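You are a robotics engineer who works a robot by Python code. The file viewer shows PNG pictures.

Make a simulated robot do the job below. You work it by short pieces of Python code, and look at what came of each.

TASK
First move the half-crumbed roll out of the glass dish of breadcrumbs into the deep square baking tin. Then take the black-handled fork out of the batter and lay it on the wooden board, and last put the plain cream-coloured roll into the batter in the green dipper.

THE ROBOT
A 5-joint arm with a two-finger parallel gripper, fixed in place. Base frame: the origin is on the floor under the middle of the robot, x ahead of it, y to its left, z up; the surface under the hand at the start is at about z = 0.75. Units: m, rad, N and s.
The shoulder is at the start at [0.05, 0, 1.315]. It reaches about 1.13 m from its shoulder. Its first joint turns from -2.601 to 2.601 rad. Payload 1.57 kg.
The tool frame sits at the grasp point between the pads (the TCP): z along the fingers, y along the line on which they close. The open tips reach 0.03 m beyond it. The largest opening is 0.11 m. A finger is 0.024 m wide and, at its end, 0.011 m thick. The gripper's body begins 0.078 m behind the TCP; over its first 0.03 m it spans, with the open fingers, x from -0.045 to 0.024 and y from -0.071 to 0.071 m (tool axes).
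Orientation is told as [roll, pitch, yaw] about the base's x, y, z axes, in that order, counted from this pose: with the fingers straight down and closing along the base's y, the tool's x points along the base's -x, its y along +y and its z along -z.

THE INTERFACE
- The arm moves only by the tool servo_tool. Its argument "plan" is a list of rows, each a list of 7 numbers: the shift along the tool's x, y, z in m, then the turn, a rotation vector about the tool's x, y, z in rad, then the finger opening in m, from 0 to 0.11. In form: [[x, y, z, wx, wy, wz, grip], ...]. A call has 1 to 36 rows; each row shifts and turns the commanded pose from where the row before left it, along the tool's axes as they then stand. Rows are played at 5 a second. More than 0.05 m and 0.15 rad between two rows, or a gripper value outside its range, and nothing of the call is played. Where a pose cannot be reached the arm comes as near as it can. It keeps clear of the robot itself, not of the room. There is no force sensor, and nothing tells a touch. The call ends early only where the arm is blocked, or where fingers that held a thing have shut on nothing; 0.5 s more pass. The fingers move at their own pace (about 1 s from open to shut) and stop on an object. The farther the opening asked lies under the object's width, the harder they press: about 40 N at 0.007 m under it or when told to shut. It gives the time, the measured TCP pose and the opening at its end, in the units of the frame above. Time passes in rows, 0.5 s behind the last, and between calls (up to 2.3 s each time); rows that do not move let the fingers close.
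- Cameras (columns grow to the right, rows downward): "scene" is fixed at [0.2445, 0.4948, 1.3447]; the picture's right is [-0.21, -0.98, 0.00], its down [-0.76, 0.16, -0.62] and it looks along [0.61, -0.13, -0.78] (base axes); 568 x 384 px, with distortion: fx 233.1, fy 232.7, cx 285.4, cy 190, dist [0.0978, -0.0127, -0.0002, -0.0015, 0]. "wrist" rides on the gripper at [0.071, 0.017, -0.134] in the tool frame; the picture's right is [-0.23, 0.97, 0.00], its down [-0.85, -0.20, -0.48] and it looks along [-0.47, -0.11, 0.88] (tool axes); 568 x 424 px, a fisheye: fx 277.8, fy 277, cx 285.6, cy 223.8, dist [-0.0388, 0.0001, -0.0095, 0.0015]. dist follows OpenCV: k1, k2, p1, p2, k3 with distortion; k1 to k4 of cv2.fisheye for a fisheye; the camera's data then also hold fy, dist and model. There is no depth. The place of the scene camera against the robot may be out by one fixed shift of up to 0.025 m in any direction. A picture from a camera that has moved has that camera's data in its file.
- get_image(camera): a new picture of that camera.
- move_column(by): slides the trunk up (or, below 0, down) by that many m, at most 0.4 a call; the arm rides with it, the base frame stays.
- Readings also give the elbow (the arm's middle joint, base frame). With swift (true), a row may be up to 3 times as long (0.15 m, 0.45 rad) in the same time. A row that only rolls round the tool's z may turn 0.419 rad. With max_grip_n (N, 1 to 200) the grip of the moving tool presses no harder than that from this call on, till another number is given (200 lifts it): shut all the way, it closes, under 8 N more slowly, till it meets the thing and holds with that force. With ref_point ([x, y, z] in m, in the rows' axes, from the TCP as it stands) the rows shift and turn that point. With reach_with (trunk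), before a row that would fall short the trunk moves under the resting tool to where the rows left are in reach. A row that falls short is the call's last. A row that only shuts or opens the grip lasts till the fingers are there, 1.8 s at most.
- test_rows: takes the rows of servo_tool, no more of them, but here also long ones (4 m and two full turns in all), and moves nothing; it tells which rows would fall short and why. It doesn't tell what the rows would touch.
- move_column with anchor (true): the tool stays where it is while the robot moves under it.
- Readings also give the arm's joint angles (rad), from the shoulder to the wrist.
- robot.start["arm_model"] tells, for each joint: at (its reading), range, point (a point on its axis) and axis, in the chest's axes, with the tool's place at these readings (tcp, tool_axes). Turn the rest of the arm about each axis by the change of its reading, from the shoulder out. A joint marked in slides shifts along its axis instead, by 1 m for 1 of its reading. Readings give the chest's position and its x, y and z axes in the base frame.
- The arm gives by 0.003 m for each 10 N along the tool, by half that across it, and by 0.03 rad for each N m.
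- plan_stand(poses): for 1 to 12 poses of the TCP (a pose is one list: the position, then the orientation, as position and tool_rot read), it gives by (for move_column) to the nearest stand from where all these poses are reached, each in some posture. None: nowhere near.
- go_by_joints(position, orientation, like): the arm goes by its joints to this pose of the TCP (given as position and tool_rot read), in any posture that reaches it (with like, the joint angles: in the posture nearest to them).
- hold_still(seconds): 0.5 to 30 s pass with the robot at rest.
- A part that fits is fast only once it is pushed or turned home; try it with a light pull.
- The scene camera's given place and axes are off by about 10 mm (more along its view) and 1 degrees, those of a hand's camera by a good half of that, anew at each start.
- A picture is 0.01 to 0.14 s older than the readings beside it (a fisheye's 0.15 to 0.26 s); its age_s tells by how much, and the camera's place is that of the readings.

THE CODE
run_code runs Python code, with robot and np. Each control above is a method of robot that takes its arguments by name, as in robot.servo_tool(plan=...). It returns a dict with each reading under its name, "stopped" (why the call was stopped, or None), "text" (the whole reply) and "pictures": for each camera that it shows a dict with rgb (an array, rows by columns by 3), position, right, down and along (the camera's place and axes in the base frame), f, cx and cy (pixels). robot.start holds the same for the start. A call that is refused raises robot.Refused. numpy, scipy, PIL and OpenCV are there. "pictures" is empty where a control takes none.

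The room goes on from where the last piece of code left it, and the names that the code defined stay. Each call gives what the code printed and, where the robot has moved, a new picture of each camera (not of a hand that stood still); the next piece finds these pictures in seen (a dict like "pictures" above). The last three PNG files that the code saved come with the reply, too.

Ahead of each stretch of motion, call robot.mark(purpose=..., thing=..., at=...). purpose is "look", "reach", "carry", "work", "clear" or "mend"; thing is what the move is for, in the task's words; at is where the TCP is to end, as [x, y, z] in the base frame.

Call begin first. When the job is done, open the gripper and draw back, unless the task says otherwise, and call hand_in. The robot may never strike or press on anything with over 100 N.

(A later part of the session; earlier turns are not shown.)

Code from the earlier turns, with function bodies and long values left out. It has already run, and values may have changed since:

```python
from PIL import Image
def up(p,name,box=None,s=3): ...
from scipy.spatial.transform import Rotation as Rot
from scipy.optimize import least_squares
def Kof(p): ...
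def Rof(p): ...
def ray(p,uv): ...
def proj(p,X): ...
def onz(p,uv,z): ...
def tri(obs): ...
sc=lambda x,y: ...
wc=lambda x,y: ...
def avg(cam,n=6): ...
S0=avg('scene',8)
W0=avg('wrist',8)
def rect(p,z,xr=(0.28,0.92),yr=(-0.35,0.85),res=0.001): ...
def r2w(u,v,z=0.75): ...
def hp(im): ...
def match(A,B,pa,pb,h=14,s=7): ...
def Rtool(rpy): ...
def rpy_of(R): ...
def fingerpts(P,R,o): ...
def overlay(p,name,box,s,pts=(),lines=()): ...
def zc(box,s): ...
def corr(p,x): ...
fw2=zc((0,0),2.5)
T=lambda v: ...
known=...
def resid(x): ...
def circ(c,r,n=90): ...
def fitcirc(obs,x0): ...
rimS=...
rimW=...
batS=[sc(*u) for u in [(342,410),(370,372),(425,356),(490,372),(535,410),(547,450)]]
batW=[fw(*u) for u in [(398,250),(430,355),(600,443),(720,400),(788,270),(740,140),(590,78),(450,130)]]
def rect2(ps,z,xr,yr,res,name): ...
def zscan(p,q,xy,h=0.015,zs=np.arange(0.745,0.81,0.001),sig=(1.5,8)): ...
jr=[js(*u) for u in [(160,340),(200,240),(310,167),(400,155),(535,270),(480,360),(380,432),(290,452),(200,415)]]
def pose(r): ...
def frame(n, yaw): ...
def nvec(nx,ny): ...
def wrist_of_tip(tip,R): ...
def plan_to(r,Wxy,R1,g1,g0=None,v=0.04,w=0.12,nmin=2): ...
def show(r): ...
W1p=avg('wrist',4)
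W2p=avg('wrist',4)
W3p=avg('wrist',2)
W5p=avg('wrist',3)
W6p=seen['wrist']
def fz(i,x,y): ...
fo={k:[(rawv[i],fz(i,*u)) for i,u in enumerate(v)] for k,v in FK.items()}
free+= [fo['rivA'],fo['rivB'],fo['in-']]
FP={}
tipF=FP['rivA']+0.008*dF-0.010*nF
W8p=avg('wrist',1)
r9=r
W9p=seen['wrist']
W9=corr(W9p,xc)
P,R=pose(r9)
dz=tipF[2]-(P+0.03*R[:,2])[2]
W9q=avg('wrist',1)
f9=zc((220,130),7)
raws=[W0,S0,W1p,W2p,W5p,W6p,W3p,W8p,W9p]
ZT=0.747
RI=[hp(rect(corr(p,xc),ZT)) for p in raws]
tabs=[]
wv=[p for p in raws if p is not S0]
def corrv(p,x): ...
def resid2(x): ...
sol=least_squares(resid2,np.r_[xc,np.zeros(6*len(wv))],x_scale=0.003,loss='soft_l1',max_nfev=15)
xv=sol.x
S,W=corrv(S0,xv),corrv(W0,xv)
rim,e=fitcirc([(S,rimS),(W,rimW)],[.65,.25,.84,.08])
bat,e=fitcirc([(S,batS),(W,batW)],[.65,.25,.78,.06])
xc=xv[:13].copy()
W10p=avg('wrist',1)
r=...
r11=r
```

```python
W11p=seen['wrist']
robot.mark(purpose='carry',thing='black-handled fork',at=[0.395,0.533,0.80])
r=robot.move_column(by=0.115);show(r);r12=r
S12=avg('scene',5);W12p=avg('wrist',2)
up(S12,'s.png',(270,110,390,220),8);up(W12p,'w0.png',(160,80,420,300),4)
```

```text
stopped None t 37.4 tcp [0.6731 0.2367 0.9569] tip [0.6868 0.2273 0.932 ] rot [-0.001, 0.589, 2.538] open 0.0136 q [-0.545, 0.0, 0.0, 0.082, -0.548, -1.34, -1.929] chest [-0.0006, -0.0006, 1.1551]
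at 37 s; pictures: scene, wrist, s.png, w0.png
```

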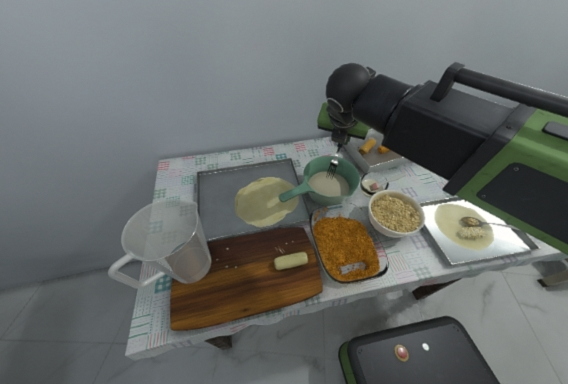

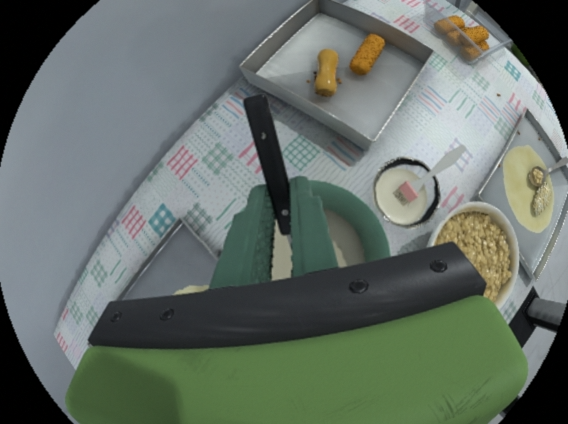

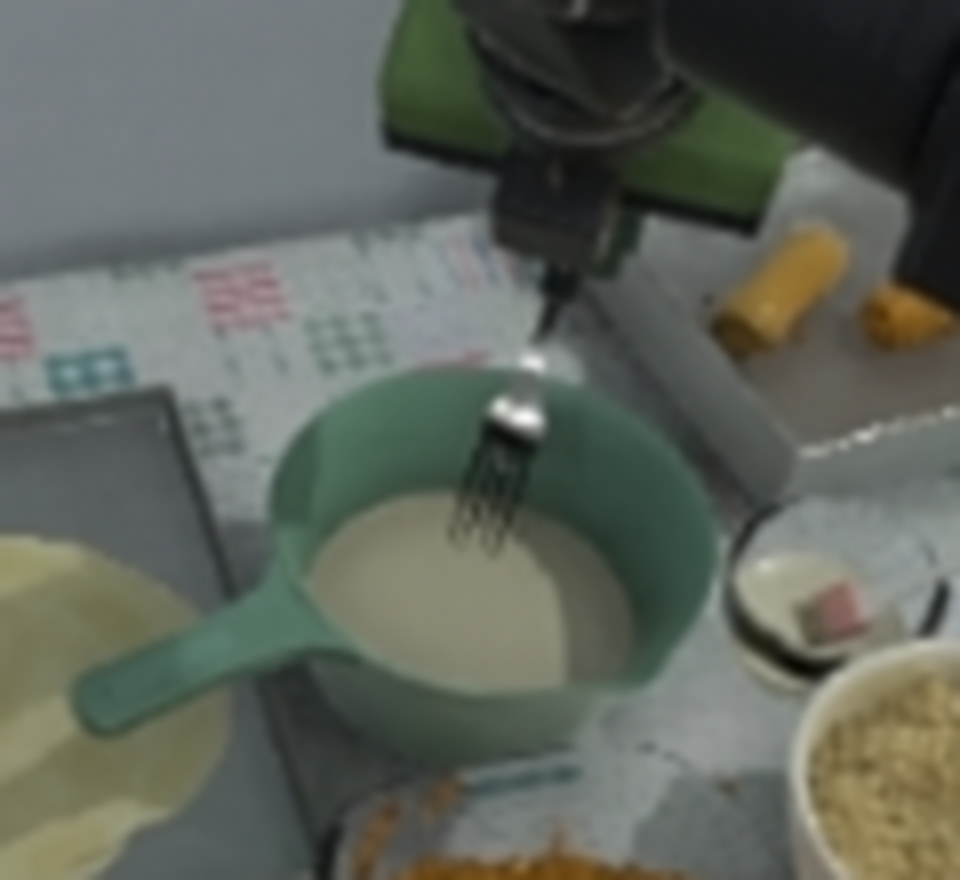

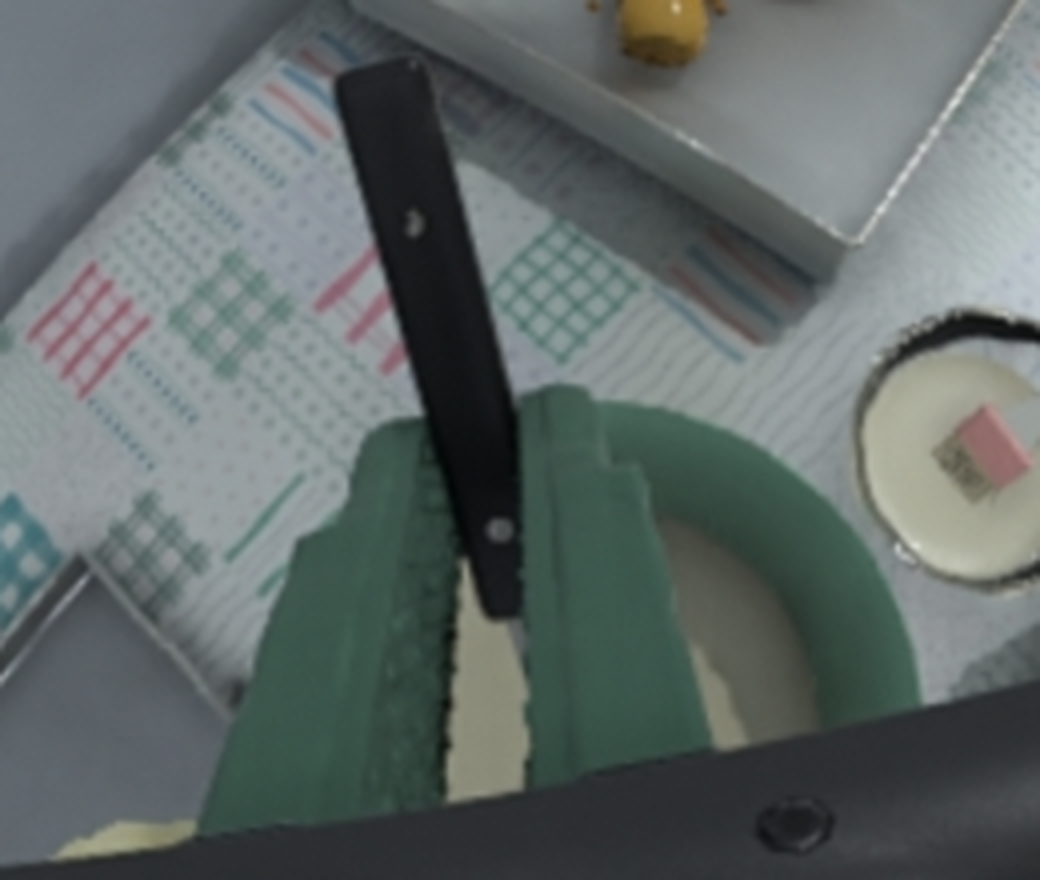

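```python
P,R=pose(r11)
for k in FP: print(k,R.T@(FP[k]-P))
P12,R12=pose(r12);Sc=corr(S12,xc);f12=zc((270,110),8)
for nm,u in (('tip',(472,547)),('root',(510,437)),('neck',(558,297))):
    d=R12.T@ray(Sc,f12(*u));o=R12.T@(Sc['position']-P12)
    for z in(0.02,0.025,0.03,0.035,0.04):
        X=o+d*(z-o[2])/d[2];print(nm,X,'in dipper',P+R@X)
```

```text
rivA [-0.0088 -0.0005  0.0211]
rivB [ 0.041  -0.0001  0.0195]
end [ 0.0636 -0.0002  0.0229]
neck [-0.0252 -0.0016  0.0284]
in- [-0.0659  0.0065  0.0342]
in+ [-0.0649 -0.0077  0.033 ]
tip [-0.118 -0.     0.02 ] in dipper [0.6011 0.2853 0.7589]
tip [-0.1173 -0.0004  0.025 ] in dipper [0.6041 0.2837 0.7552]
tip [-0.1166 -0.0007  0.03  ] in dipper [0.607  0.282  0.7514]
tip [-0.1159 -0.001   0.035 ] in dipper [0.61   0.2804 0.7476]
tip [-0.1152 -0.0013  0.04  ] in dipper [0.6129 0.2788 0.7438]
root [-0.078   0.0005  0.02  ] in dipper [0.6282 0.266  0.7812]
root [-0.077   0.0002  0.025 ] in dipper [0.6314 0.2642 0.7776]
root [-0.076  -0.0001  0.03  ] in dipper [0.6345 0.2624 0.774 ]
root [-0.075  -0.0005  0.035 ] in dipper [0.6377 0.2606 0.7704]
root [-0.074  -0.0008  0.04  ] in dipper [0.6408 0.2589 0.7668]
neck [-0.0272  0.0009  0.02  ] in dipper [0.6627 0.2417 0.8094]
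neck [-0.0258  0.0006  0.025 ] in dipper [0.6661 0.2397 0.806 ]
neck [-0.0244  0.0003  0.03  ] in dipper [0.6695 0.2377 0.8026]
neck [-0.023  0.     0.035] in dipper [0.673  0.2358 0.7992]
neck [-0.0216 -0.0003  0.04  ] in dipper [0.6764 0.2338 0.7958]
at 37 s; pictures: none, as the robot has not moved
```

```python
yb=np.radians(95);eb=np.radians(-3)
nB=np.array([np.sin(eb)*np.cos(yb),np.sin(eb)*np.sin(yb),np.cos(eb)])
RB=frame(nB,yb);tipB=np.array([0.392,0.536,0.770]);WB=wrist_of_tip(tipB,RB)
rows,pe=plan_to(r,WB,RB,0.0,v=0.04,w=0.10)
def sim(r,rows):
    p,R=pose(r);out=[]
    for w in rows:
        p=p+R@np.array(w[:3]);R=R@Rot.from_rotvec(w[3:6]).as_matrix();out.append((p,R))
    return out
tn=np.array([p+R_@np.array([-0.117,0,0.034]) for p,R_ in sim(r,rows)])
print(len(rows),tn[:,2].min(),np.hypot(tn[:,0]-.49,tn[:,1]-.675).min())
assert tn[:,2].min()>0.852 and np.hypot(tn[:,0]-.49,tn[:,1]-.675).min()>0.085
robot.mark(purpose='carry',thing='black-handled fork',at=(tipB-0.03*RB[:,2]).tolist())
r=robot.servo_tool(plan=rows);show(r);r13=r
```

```text
15 0.8592307821221731 0.1089221536495631
stopped None t 40.9 tcp [0.3907 0.5341 0.9174] tip [0.3907 0.5357 0.8874] rot [-0.004, -0.052, 1.657] open 0.0136 q [-0.993, 0.0, 0.0, 0.105, 0.03, -1.529, -0.665] chest [-0.0006, -0.0006, 1.1546]
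at 41 s; pictures: scene, wrist
```

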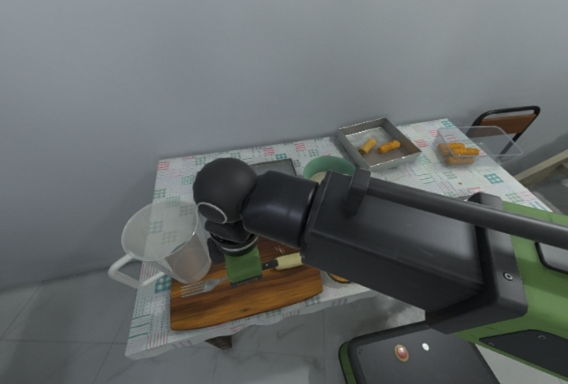

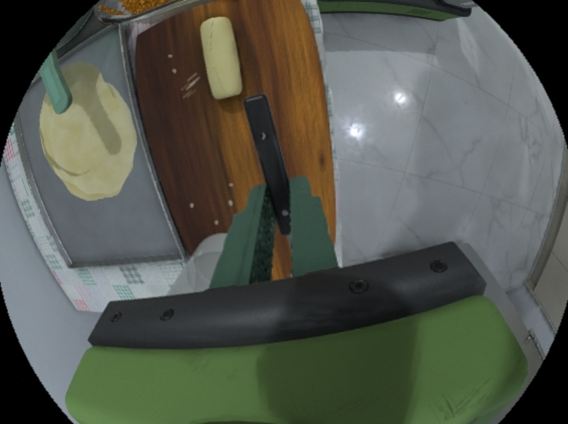

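```python
W13p=avg('wrist',3);S13=avg('scene',4);W13=corr(W13p,xc);Sc=corr(S13,xc);P,R=pose(r13)
for xy in [(0.48,0.445),(0.465,0.575),(0.49,0.415),(0.50,0.60)]: print('board',xy,zscan(W13,W,xy,0.018),zscan(W13,S,xy,0.018))
fk=np.array([[.064,.007,.03],[-.117,.011,.03],[-.117,-.011,.03],[.064,-.007,.03],[.064,.007,.03]])@R.T+P;fk[:,2]=0.767
overlay(W13,'w.png',(100,0,400,300),4,lines=[fk])
overlay(Sc,'s.png',(90,140,330,350),5,lines=[fk])
rect2([W,W13],0.781,(0.34,0.54),(0.34,0.54),0.0003,'r2.png')
jw=[fw2(*u) for u in [(1292,120),(1303,165),(1312,215)]]
print(fitcirc([(S,jr),(W,jw)],[.49,.67,.95,.06]))
```

```text
board (0.48, 0.445) (np.float64(0.76), 0.98) (np.float64(0.798), 0.88)
board (0.465, 0.575) (np.float64(0.763), 0.99) (np.float64(0.771), 0.87)
board (0.49, 0.415) (np.float64(0.76), 0.97) (np.float64(0.781), 0.64)
board (0.5, 0.6) (np.float64(0.763), 0.99) (np.float64(0.769), 0.78)
(array([0.4865, 0.6739, 0.9613, 0.0628]), np.float64(0.0033818234329619085))
at 41 s; pictures: w.png, s.png, r2.png
```

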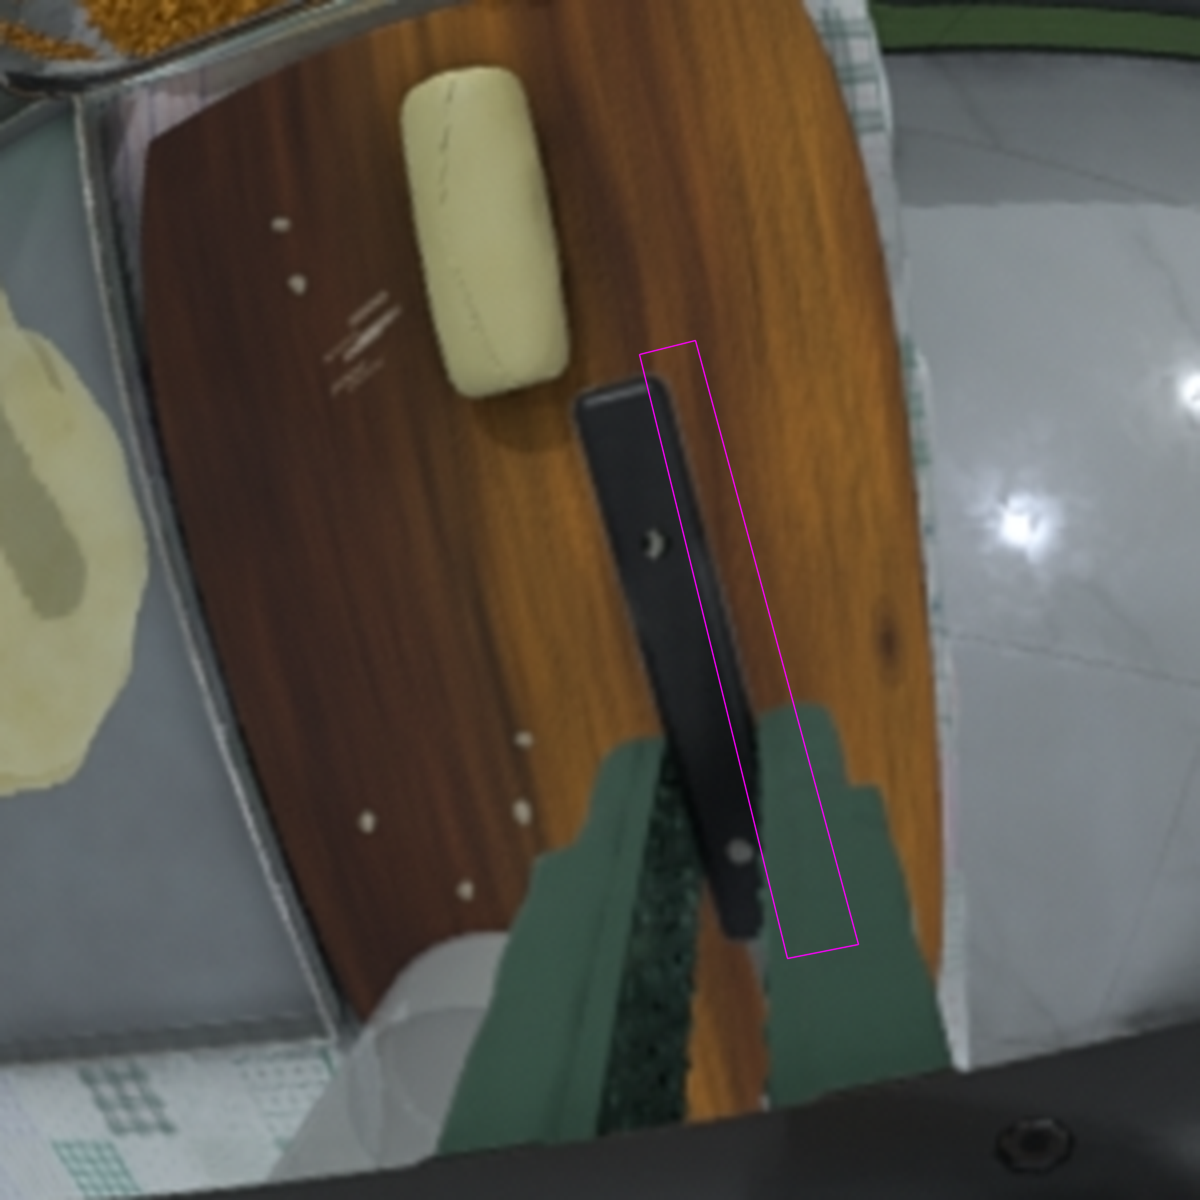

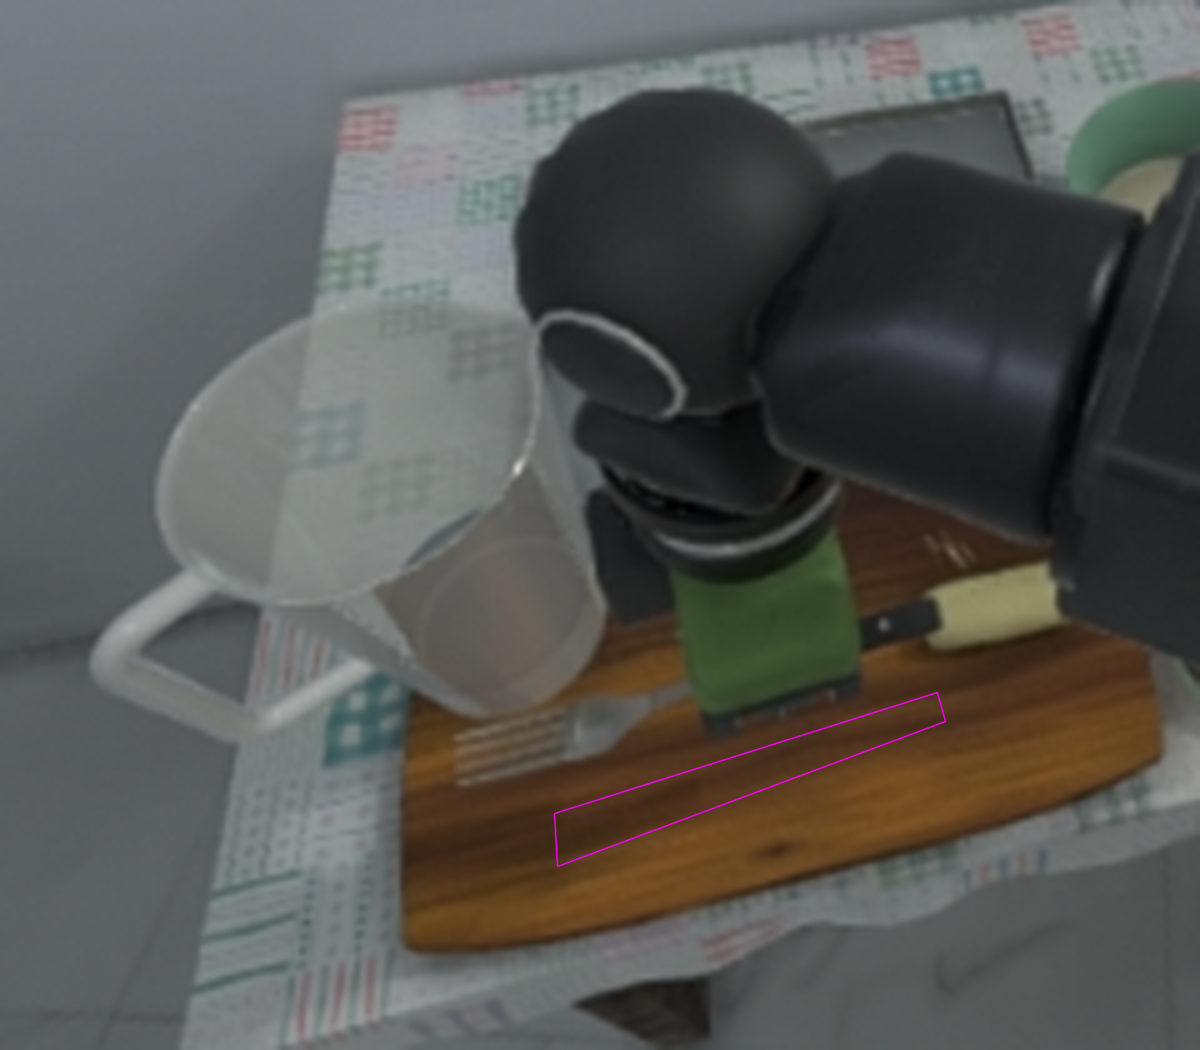

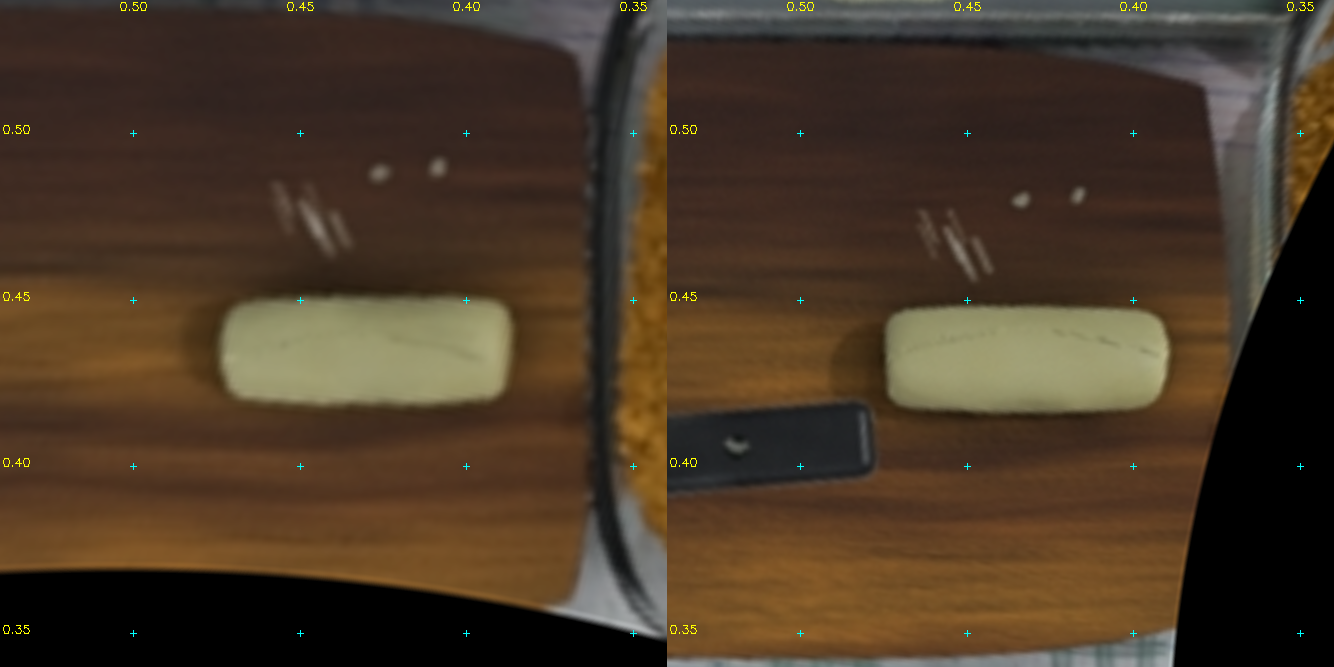

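```python
r=robot.move_column(by=-0.1185);show(r)
W14p=avg('wrist',1);up(W14p,'w0.png',(140,40,420,300),4)
robot.mark(purpose='clear',thing='black-handled fork',at=[0.391,0.534,0.855])
r=robot.servo_tool(plan=[[0,0,0,0,0,0,0.024],[0,0,0,0,0,0,0.04]]);show(r);r15=r
```

```text
stopped None t 42.8 tcp [0.3914 0.5356 0.7978] tip [0.3914 0.5372 0.7678] rot [-0.004, -0.052, 1.657] open 0.0136 q [-0.993, 0.0, 0.0, 0.105, 0.03, -1.531, -0.663] chest [0.0004, 0.0001, 1.0359]
stopped None t 43.8 tcp [0.3911 0.5357 0.7977] tip [0.391  0.5372 0.7677] rot [-0.002, -0.051, 1.655] open 0.0402 q [-0.993, 0.0, 0.0, 0.105, 0.03, -1.531, -0.663] chest [0.0004, 0.0002, 1.0359]
at 44 s; pictures: scene, wrist, w0.png
```

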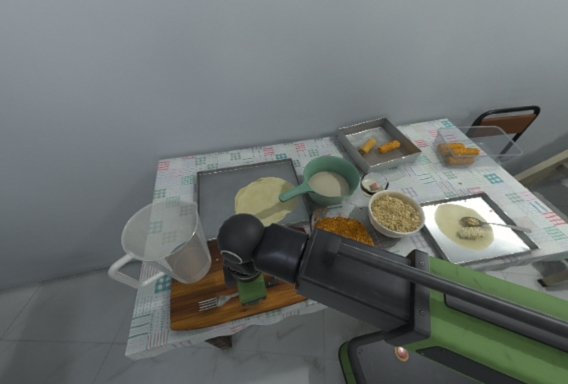

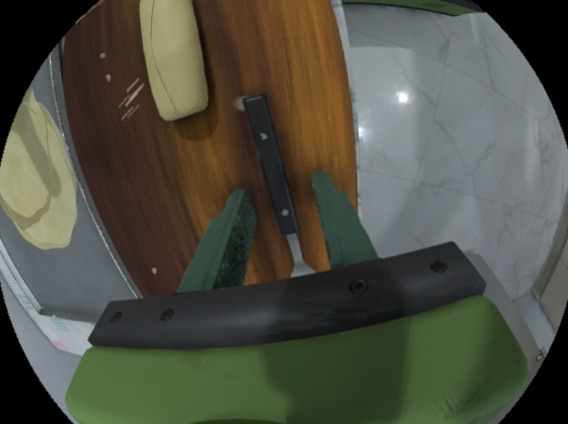

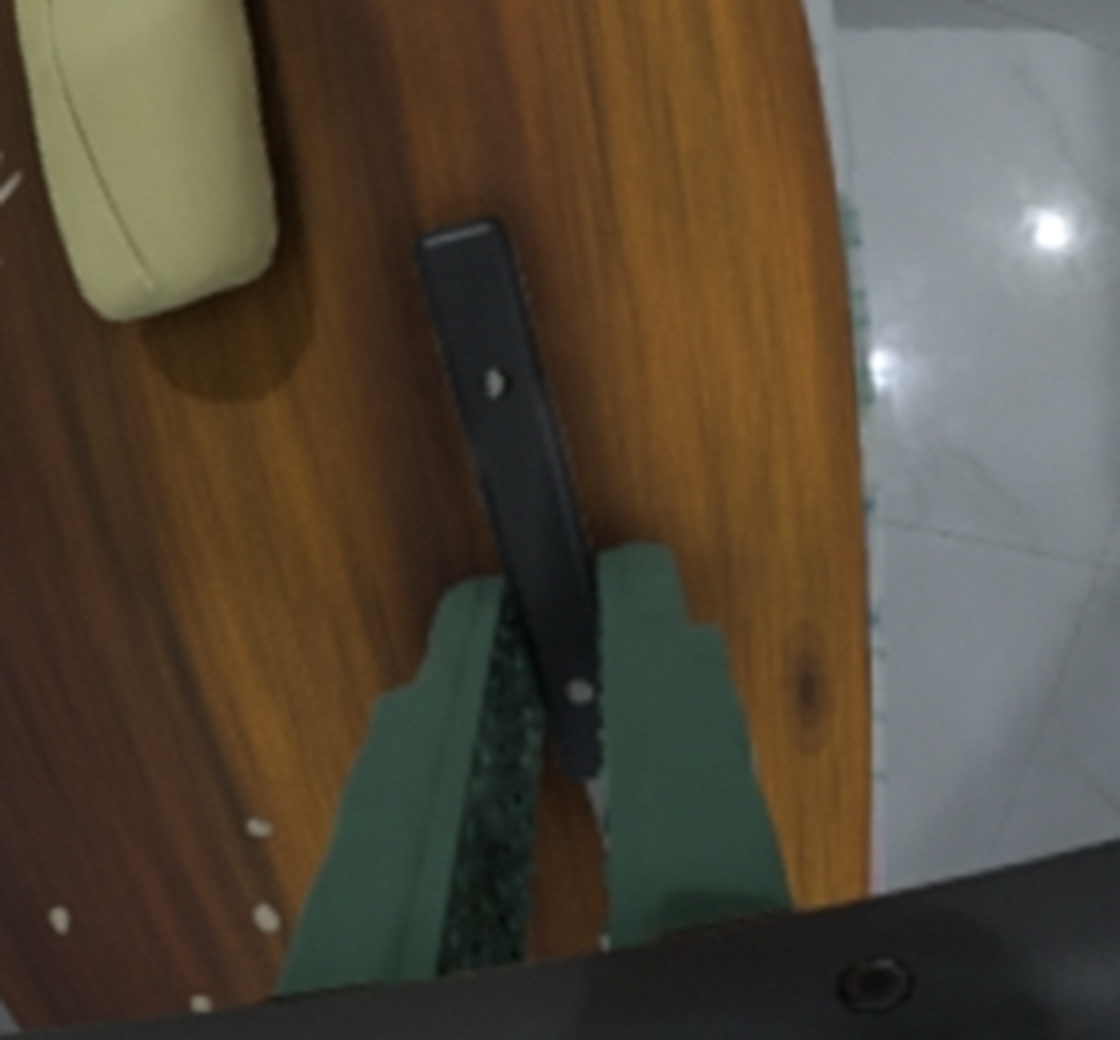

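```python
W15p=seen['wrist'];W15=corr(W15p,xc);W14=corr(W14p,xc)
for xy in [(0.48,0.445),(0.465,0.575),(0.49,0.415)]: print('board',xy,zscan(W13,W14,xy,0.018),zscan(W,W14,xy,0.018))
rect2([S,W,W13,W14],0.778,(0.38,0.50),(0.37,0.50),0.0003,'r2.png')
up(W15p,'w0.png',(100,0,400,300),4)
```

```text
board (0.48, 0.445) (np.float64(0.773), 0.99) (np.float64(0.764), 0.87)
board (0.465, 0.575) (np.float64(0.767), 0.9) (np.float64(0.766), 0.97)
board (0.49, 0.415) (np.float64(0.773), 0.97) (np.float64(0.765), 0.78)
at 44 s; pictures: r2.png, w0.png
```

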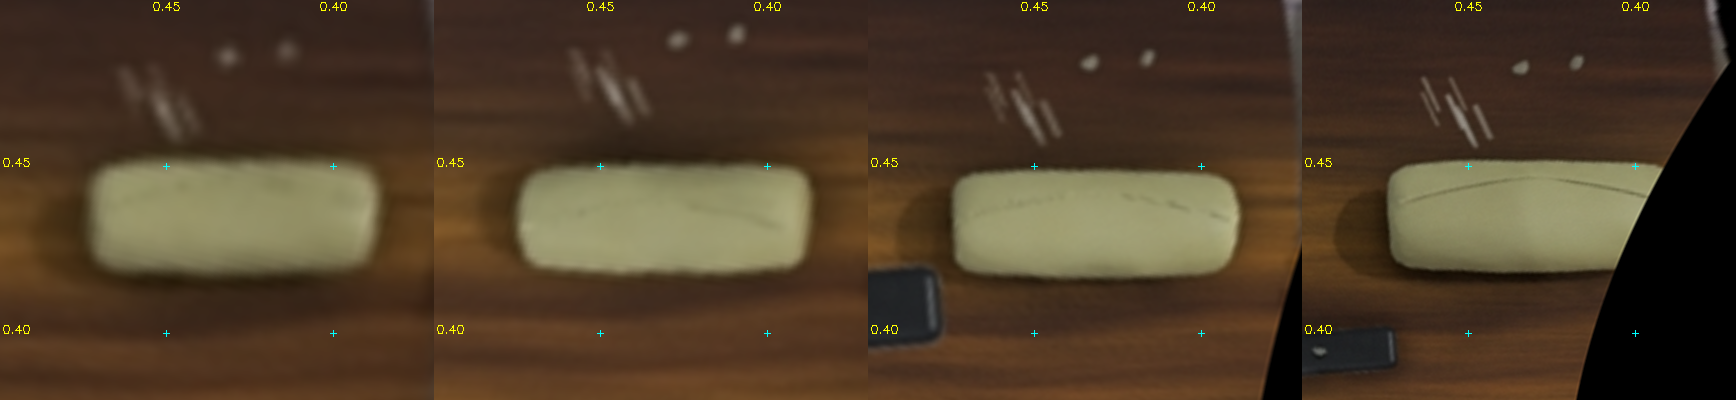

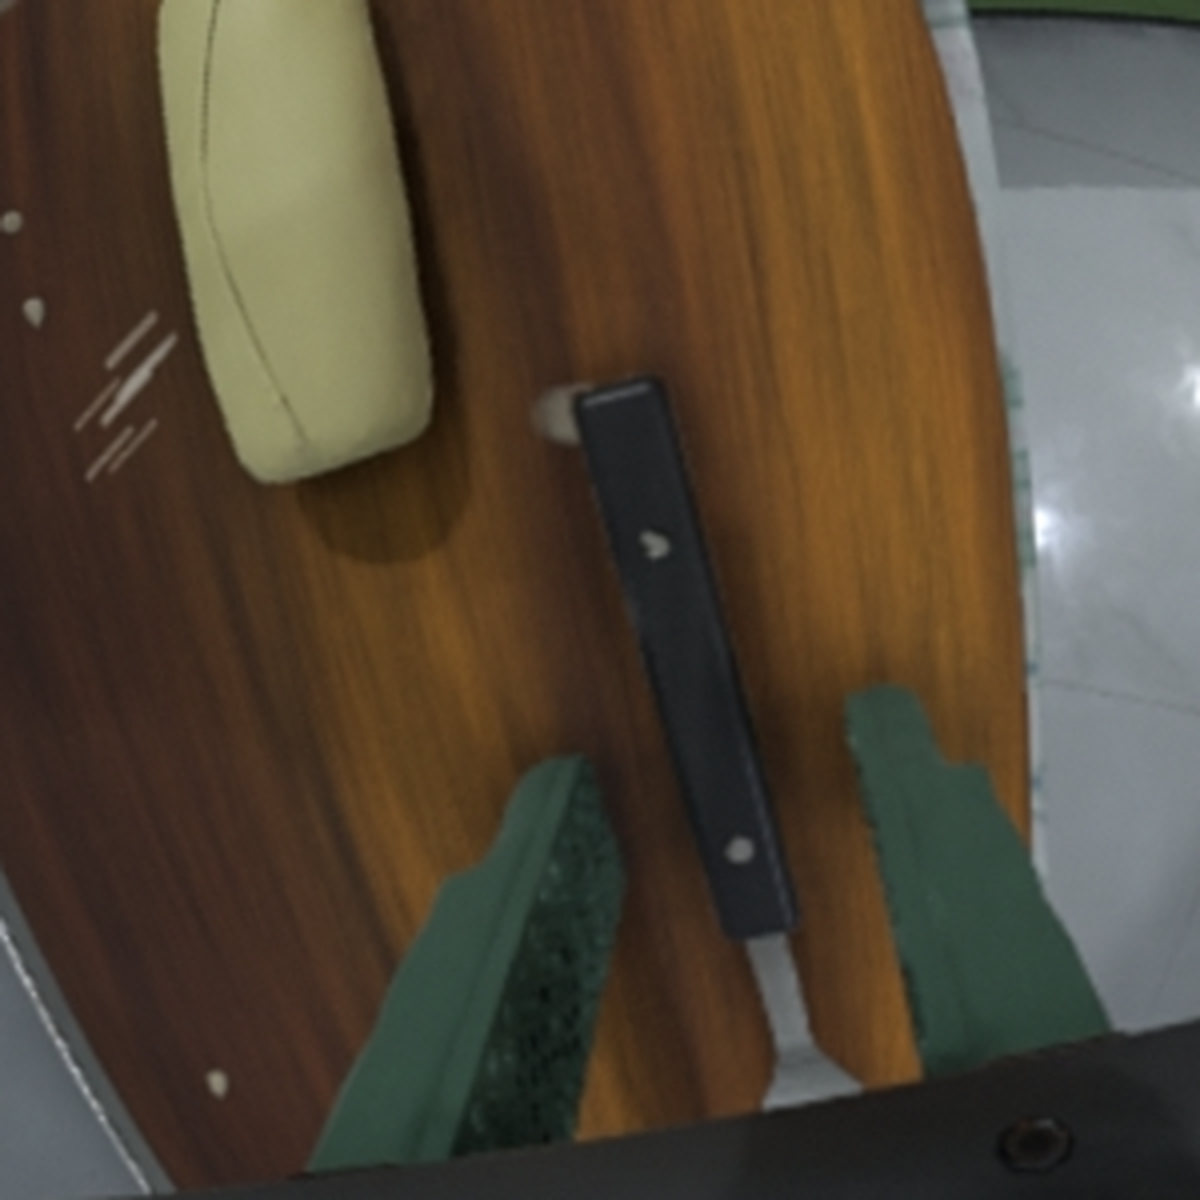

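```python
r=robot.move_column(by=0.05);show(r)
R2=frame([0,0,1],np.radians(89.5));tip2=np.array([0.4345,0.431,0.772]);W2=wrist_of_tip(tip2,R2)
robot.mark(purpose='reach',thing='plain cream-coloured roll',at=(tip2-0.03*R2[:,2]).tolist())
rows,pe=plan_to(r,W2,R2,0.046,0.046,v=0.035)
r=robot.servo_tool(plan=rows);show(r)
P,R=pose(r);tp=P+0.03*R[:,2]
assert r['stopped'] is None and np.linalg.norm(tp[:2]-tip2[:2])<0.0035
r=robot.move_column(by=float(tip2[2]-tp[2]));show(r);r16=r
```

```text
stopped None t 45.6 tcp [0.391  0.536  0.8483] tip [0.3909 0.5375 0.8183] rot [-0.002, -0.051, 1.655] open 0.0402 q [-0.993, 0.0, 0.0, 0.105, 0.03, -1.531, -0.663] chest [0.0011, 0.0004, 1.0846]
stopped None t 47.3 tcp [0.4351 0.428  0.8473] tip [0.4349 0.4279 0.8173] rot [0.005, 0.002, 1.566] open 0.0464 q [-0.838, 0.0, 0.0, 0.058, 0.003, -1.576, -0.726] chest [0.0012, 0.0004, 1.0846]
stopped None t 48.3 tcp [0.4343 0.4295 0.802 ] tip [0.4341 0.4294 0.772 ] rot [0.005, 0.002, 1.566] open 0.0464 q [-0.84, 0.0, 0.0, 0.058, 0.002, -1.576, -0.724] chest [0.0004, -0.0001, 1.0399]
at 48 s; pictures: scene, wrist
```

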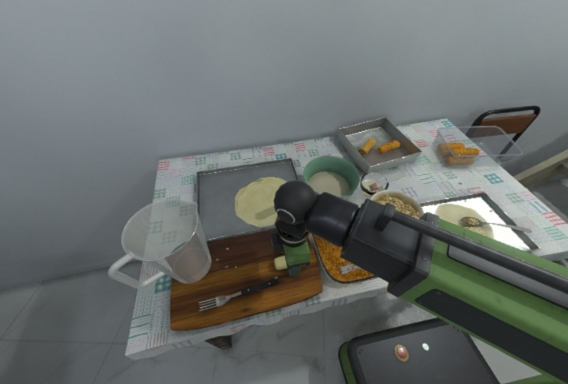

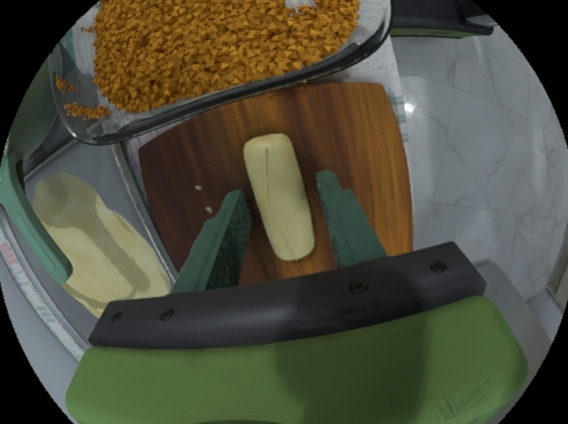

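```python
r=robot.servo_tool(plan=[[0,0,0,0,0,0,0.0]],max_grip_n=2.5);show(r)
for _ in range(3):
    if r['opening']<0.0305: break
    r=robot.hold_still(seconds=0.8);show(r)
if r['opening']<0.0315:
    robot.mark(purpose='carry',thing='plain cream-coloured roll',at=[0.644,0.258,0.81])
    r=robot.move_column(by=0.10);show(r)
r17=r
```

```text
stopped None t 49.9 tcp [0.434  0.4295 0.802 ] tip [0.4339 0.4294 0.772 ] rot [0.003, 0.004, 1.566] open 0.0281 q [-0.84, 0.0, 0.0, 0.058, 0.0, -1.576, -0.724] chest [0.0003, -0.0001, 1.0399]
stopped None t 51.6 tcp [0.4352 0.4302 0.9029] tip [0.4351 0.4301 0.8729] rot [0.003, 0.004, 1.566] open 0.023 q [-0.84, 0.0, 0.0, 0.058, 0.002, -1.576, -0.724] chest [-0.0003, 0.0001, 1.1392]
at 52 s; pictures: scene, wrist
```

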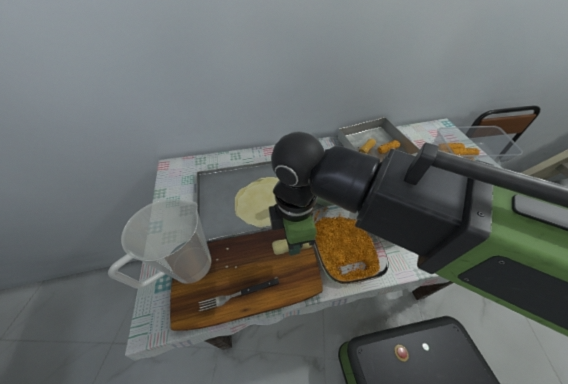

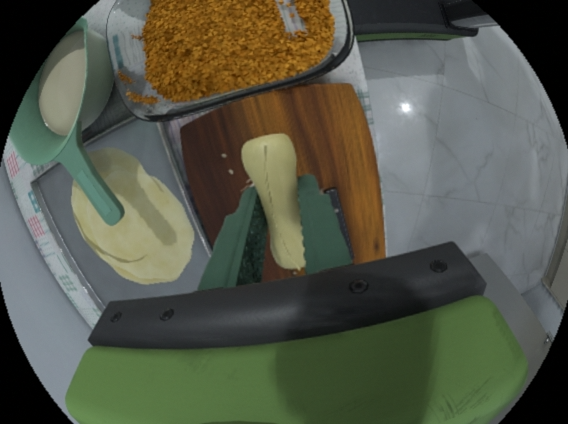

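```python
RD=frame([0,0,1],np.radians(70));tipD=np.array([0.6445,0.2575,0.778]);WD=wrist_of_tip(tipD,RD)
rows,pe=plan_to(r,WD,RD,0.0,v=0.036)
robot.mark(purpose='carry',thing='plain cream-coloured roll',at=(tipD-0.03*RD[:,2]).tolist())
r=robot.servo_tool(plan=rows,max_grip_n=1.8);show(r)
P,R=pose(r);tp=P+0.03*R[:,2]
W18p=avg('wrist',1);up(W18p,'w0.png',None,2)
assert r['stopped'] is None and np.linalg.norm(tp[:2]-tipD[:2])<0.006 and r['opening']>0.012
r=robot.move_column(by=float(tipD[2]-tp[2]));show(r);r19=r
```

```text
stopped None t 54.2 tcp [0.6435 0.2553 0.9014] tip [0.6436 0.2554 0.8714] rot [-0.002, -0.004, 1.217] open 0.0229 q [-0.405, 0.0, 0.0, 0.126, 0.002, -1.567, -0.812] chest [-0.0003, 0.0, 1.1392]
stopped None t 55.9 tcp [0.644  0.2558 0.8084] tip [0.6442 0.2559 0.7784] rot [-0.004, -0.004, 1.217] open 0.0229 q [-0.405, 0.0, 0.0, 0.126, 0.0, -1.567, -0.812] chest [0.0002, 0.0, 1.0466]
at 56 s; pictures: scene, wrist, w0.png
```

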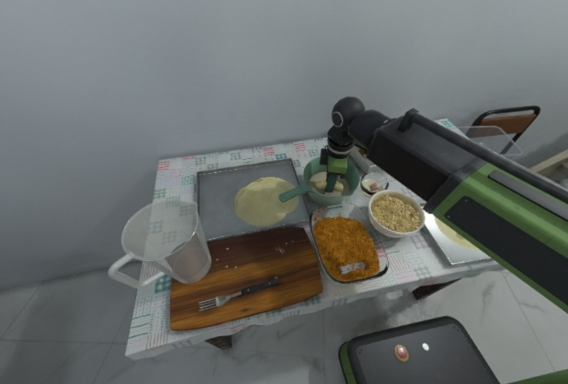

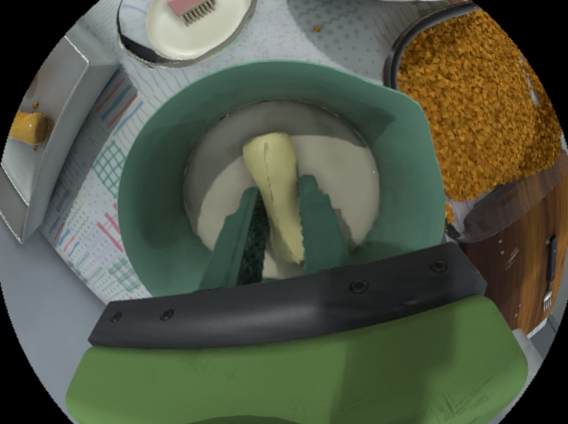

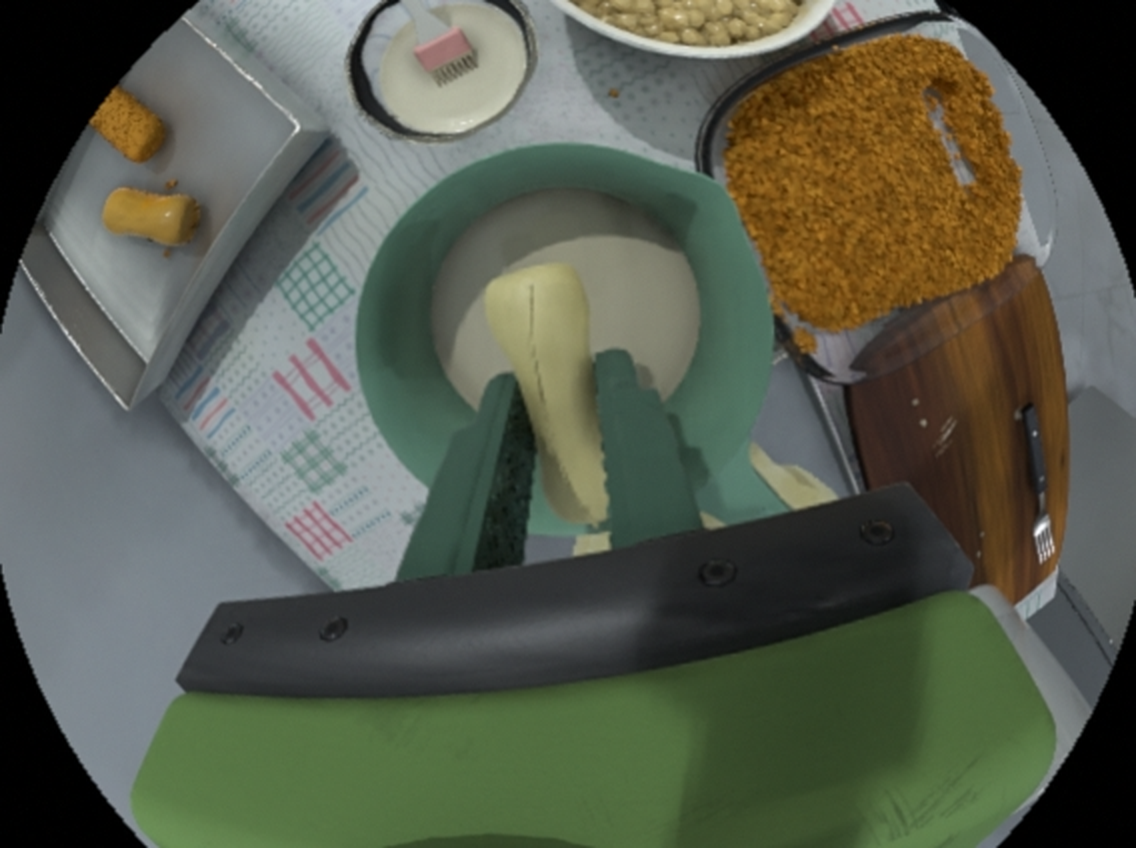

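```python
robot.mark(purpose='clear',thing='plain cream-coloured roll',at=[0.644,0.256,1.01])
r=robot.servo_tool(plan=[[0,0,0,0,0,0,0.033],[0,0,0,0,0,0,0.045],[0,0,0,0,0,0,0.06]]);show(r)
W20p=avg('wrist',1);up(W20p,'w0.png',(140,40,420,300),3)
assert r['opening']>0.045
r=robot.move_column(by=0.20);show(r)
```

```text
stopped None t 57.6 tcp [0.6438 0.2558 0.8084] tip [0.644  0.2559 0.7784] rot [-0.004, -0.004, 1.217] open 0.0597 q [-0.407, 0.0, 0.0, 0.126, 0.0, -1.567, -0.81] chest [0.0002, 0.0, 1.0466]
stopped None t 61.1 tcp [0.6435 0.2545 1.0085] tip [0.6437 0.2546 0.9785] rot [-0.004, -0.004, 1.217] open 0.0597 q [-0.405, 0.0, 0.0, 0.126, 0.0, -1.567, -0.812] chest [0.0001, 0.0002, 1.2473]
at 61 s; pictures: scene, wrist, w0.png
```

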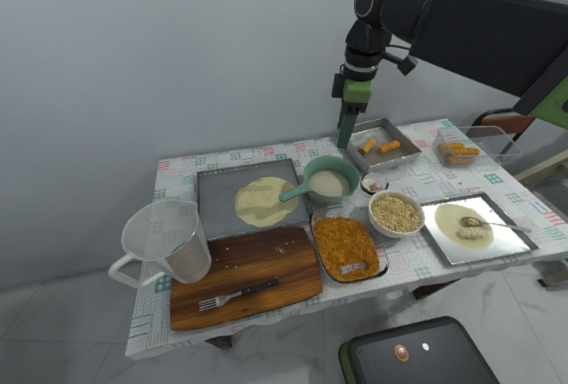

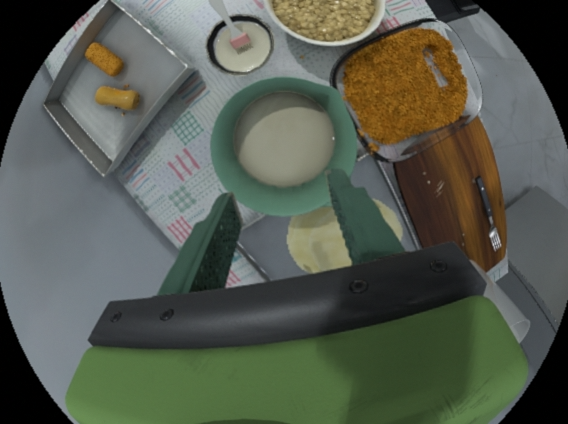

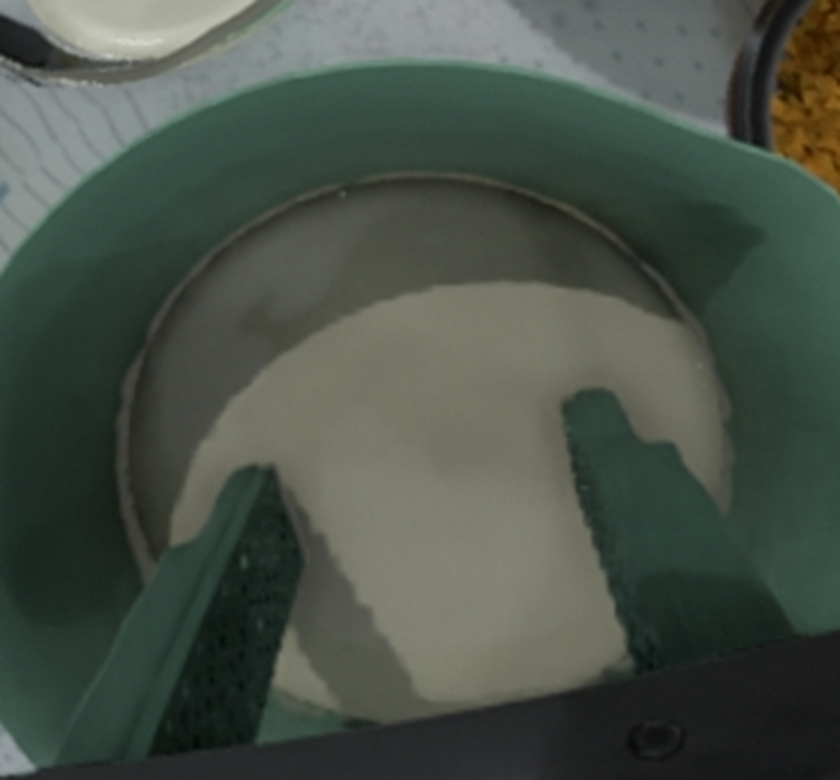

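```python
SE=avg('scene',6);WE=avg('wrist',3)
b=(100,105,550,345)
ims=[np.array(Image.fromarray(p['rgb']).crop(b).resize((1350,720),Image.LANCZOS)) for p in (S0,SE)]
Image.fromarray(np.vstack(ims)).save('s.png');up(WE,'w.png',(30,0,530,280),3)
```

```text
at 61 s; pictures: s.png, w.png
```

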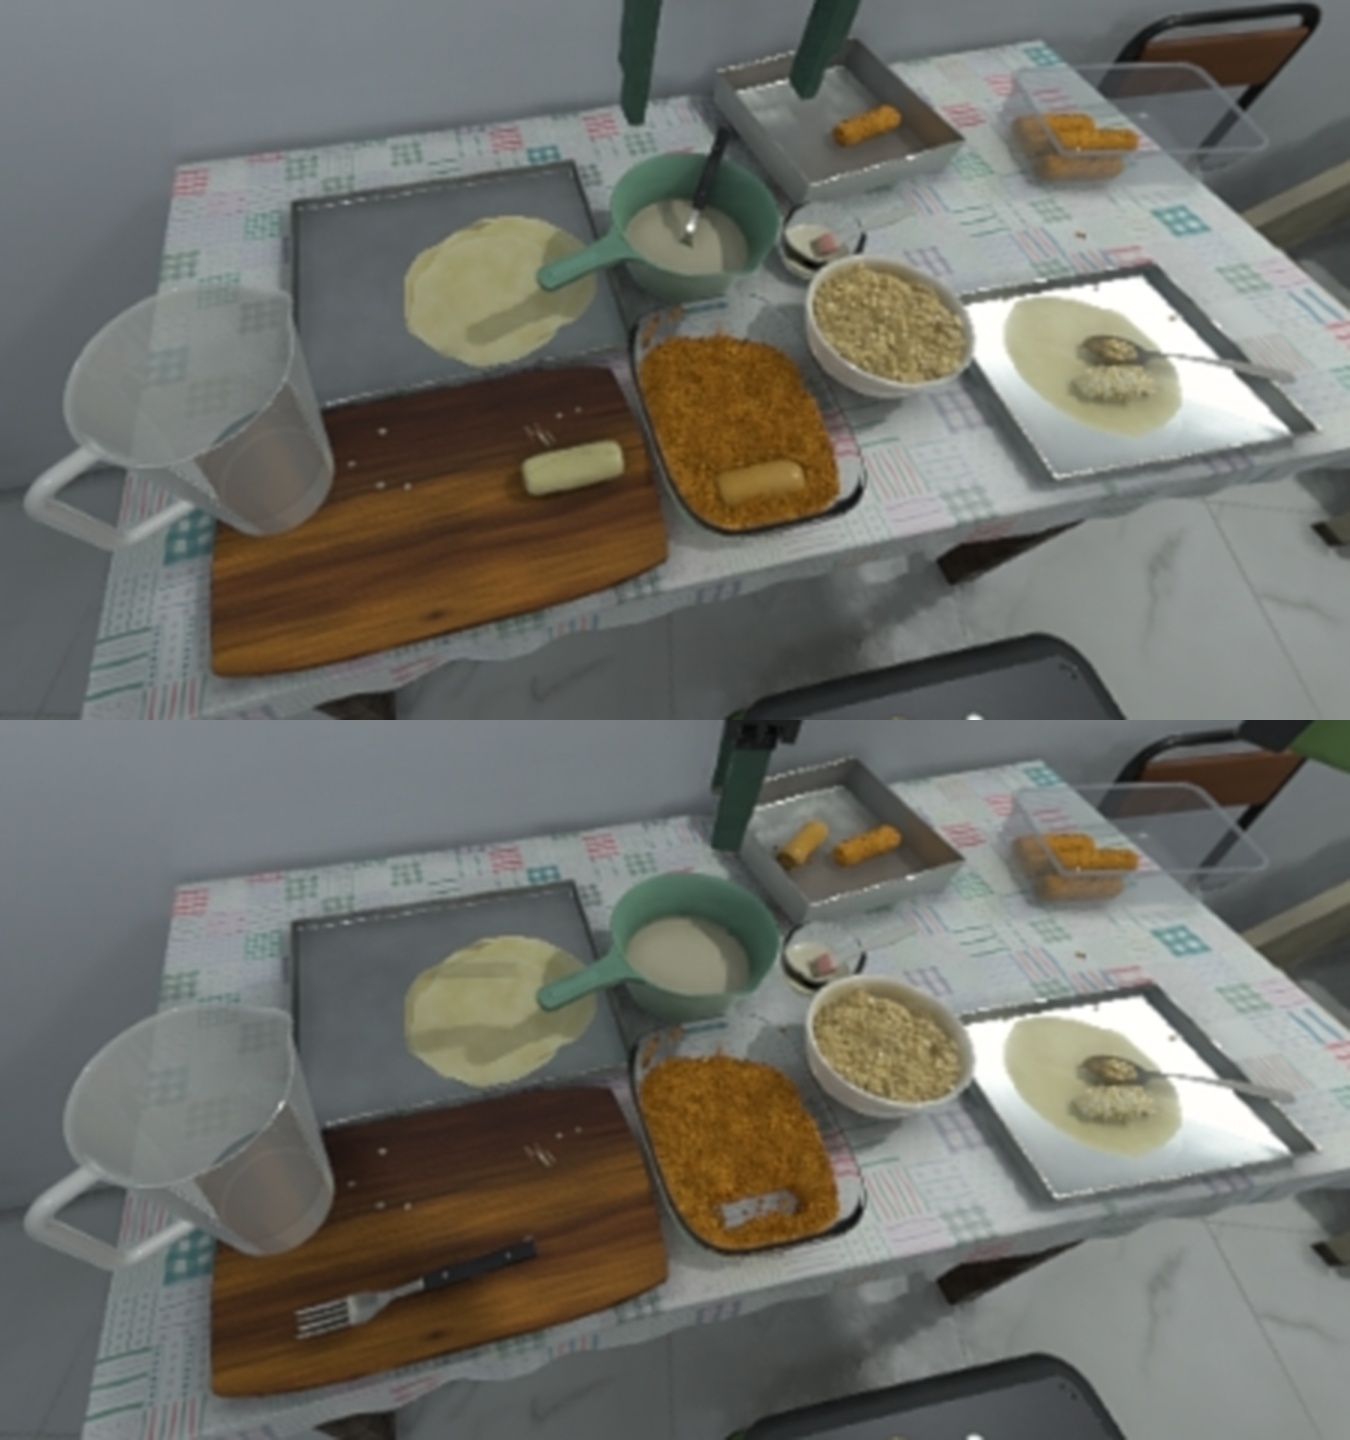

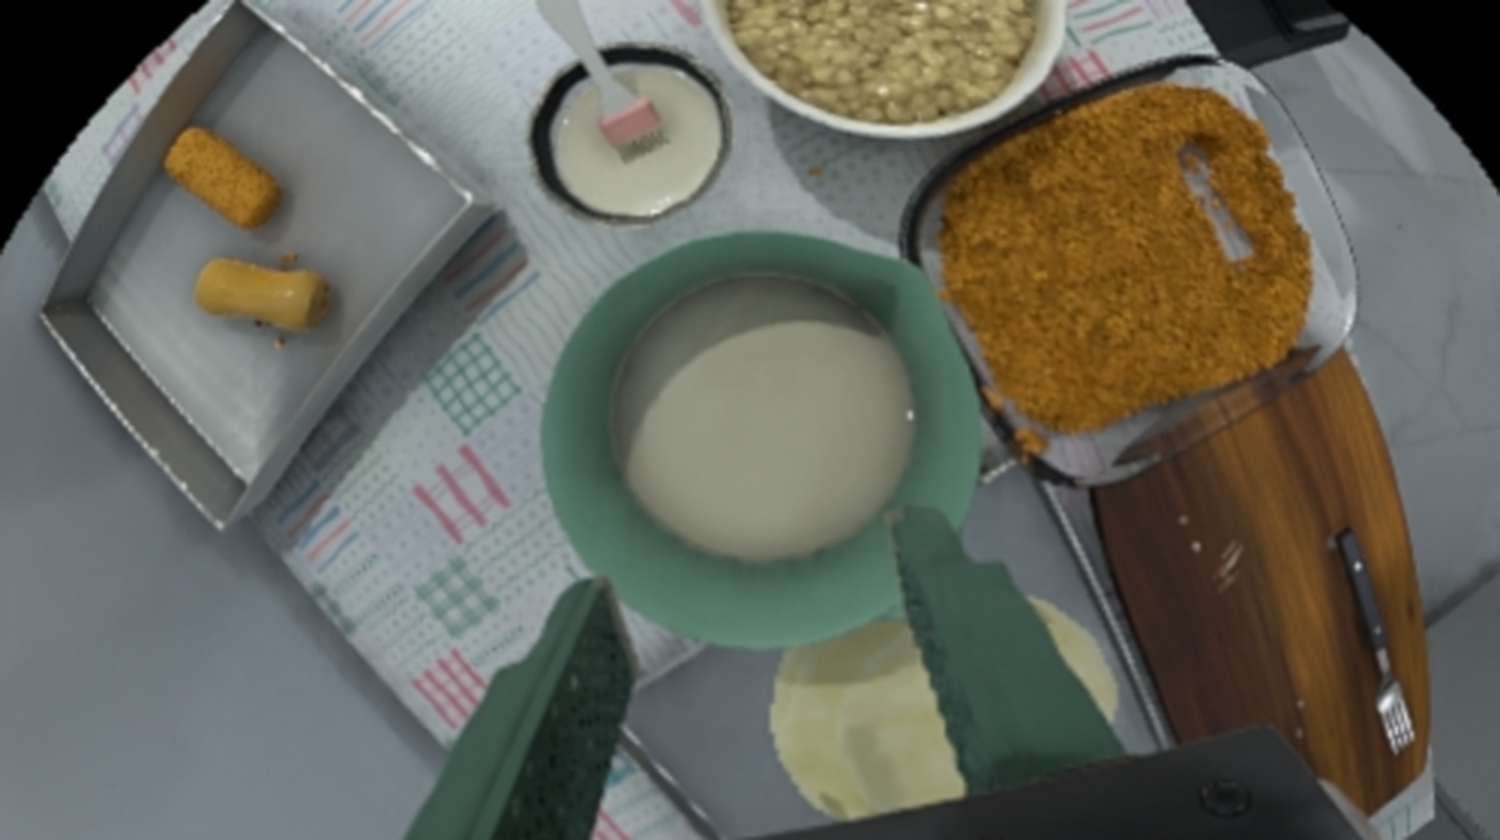

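Request:
hand_in()

```text
Handed in.
```

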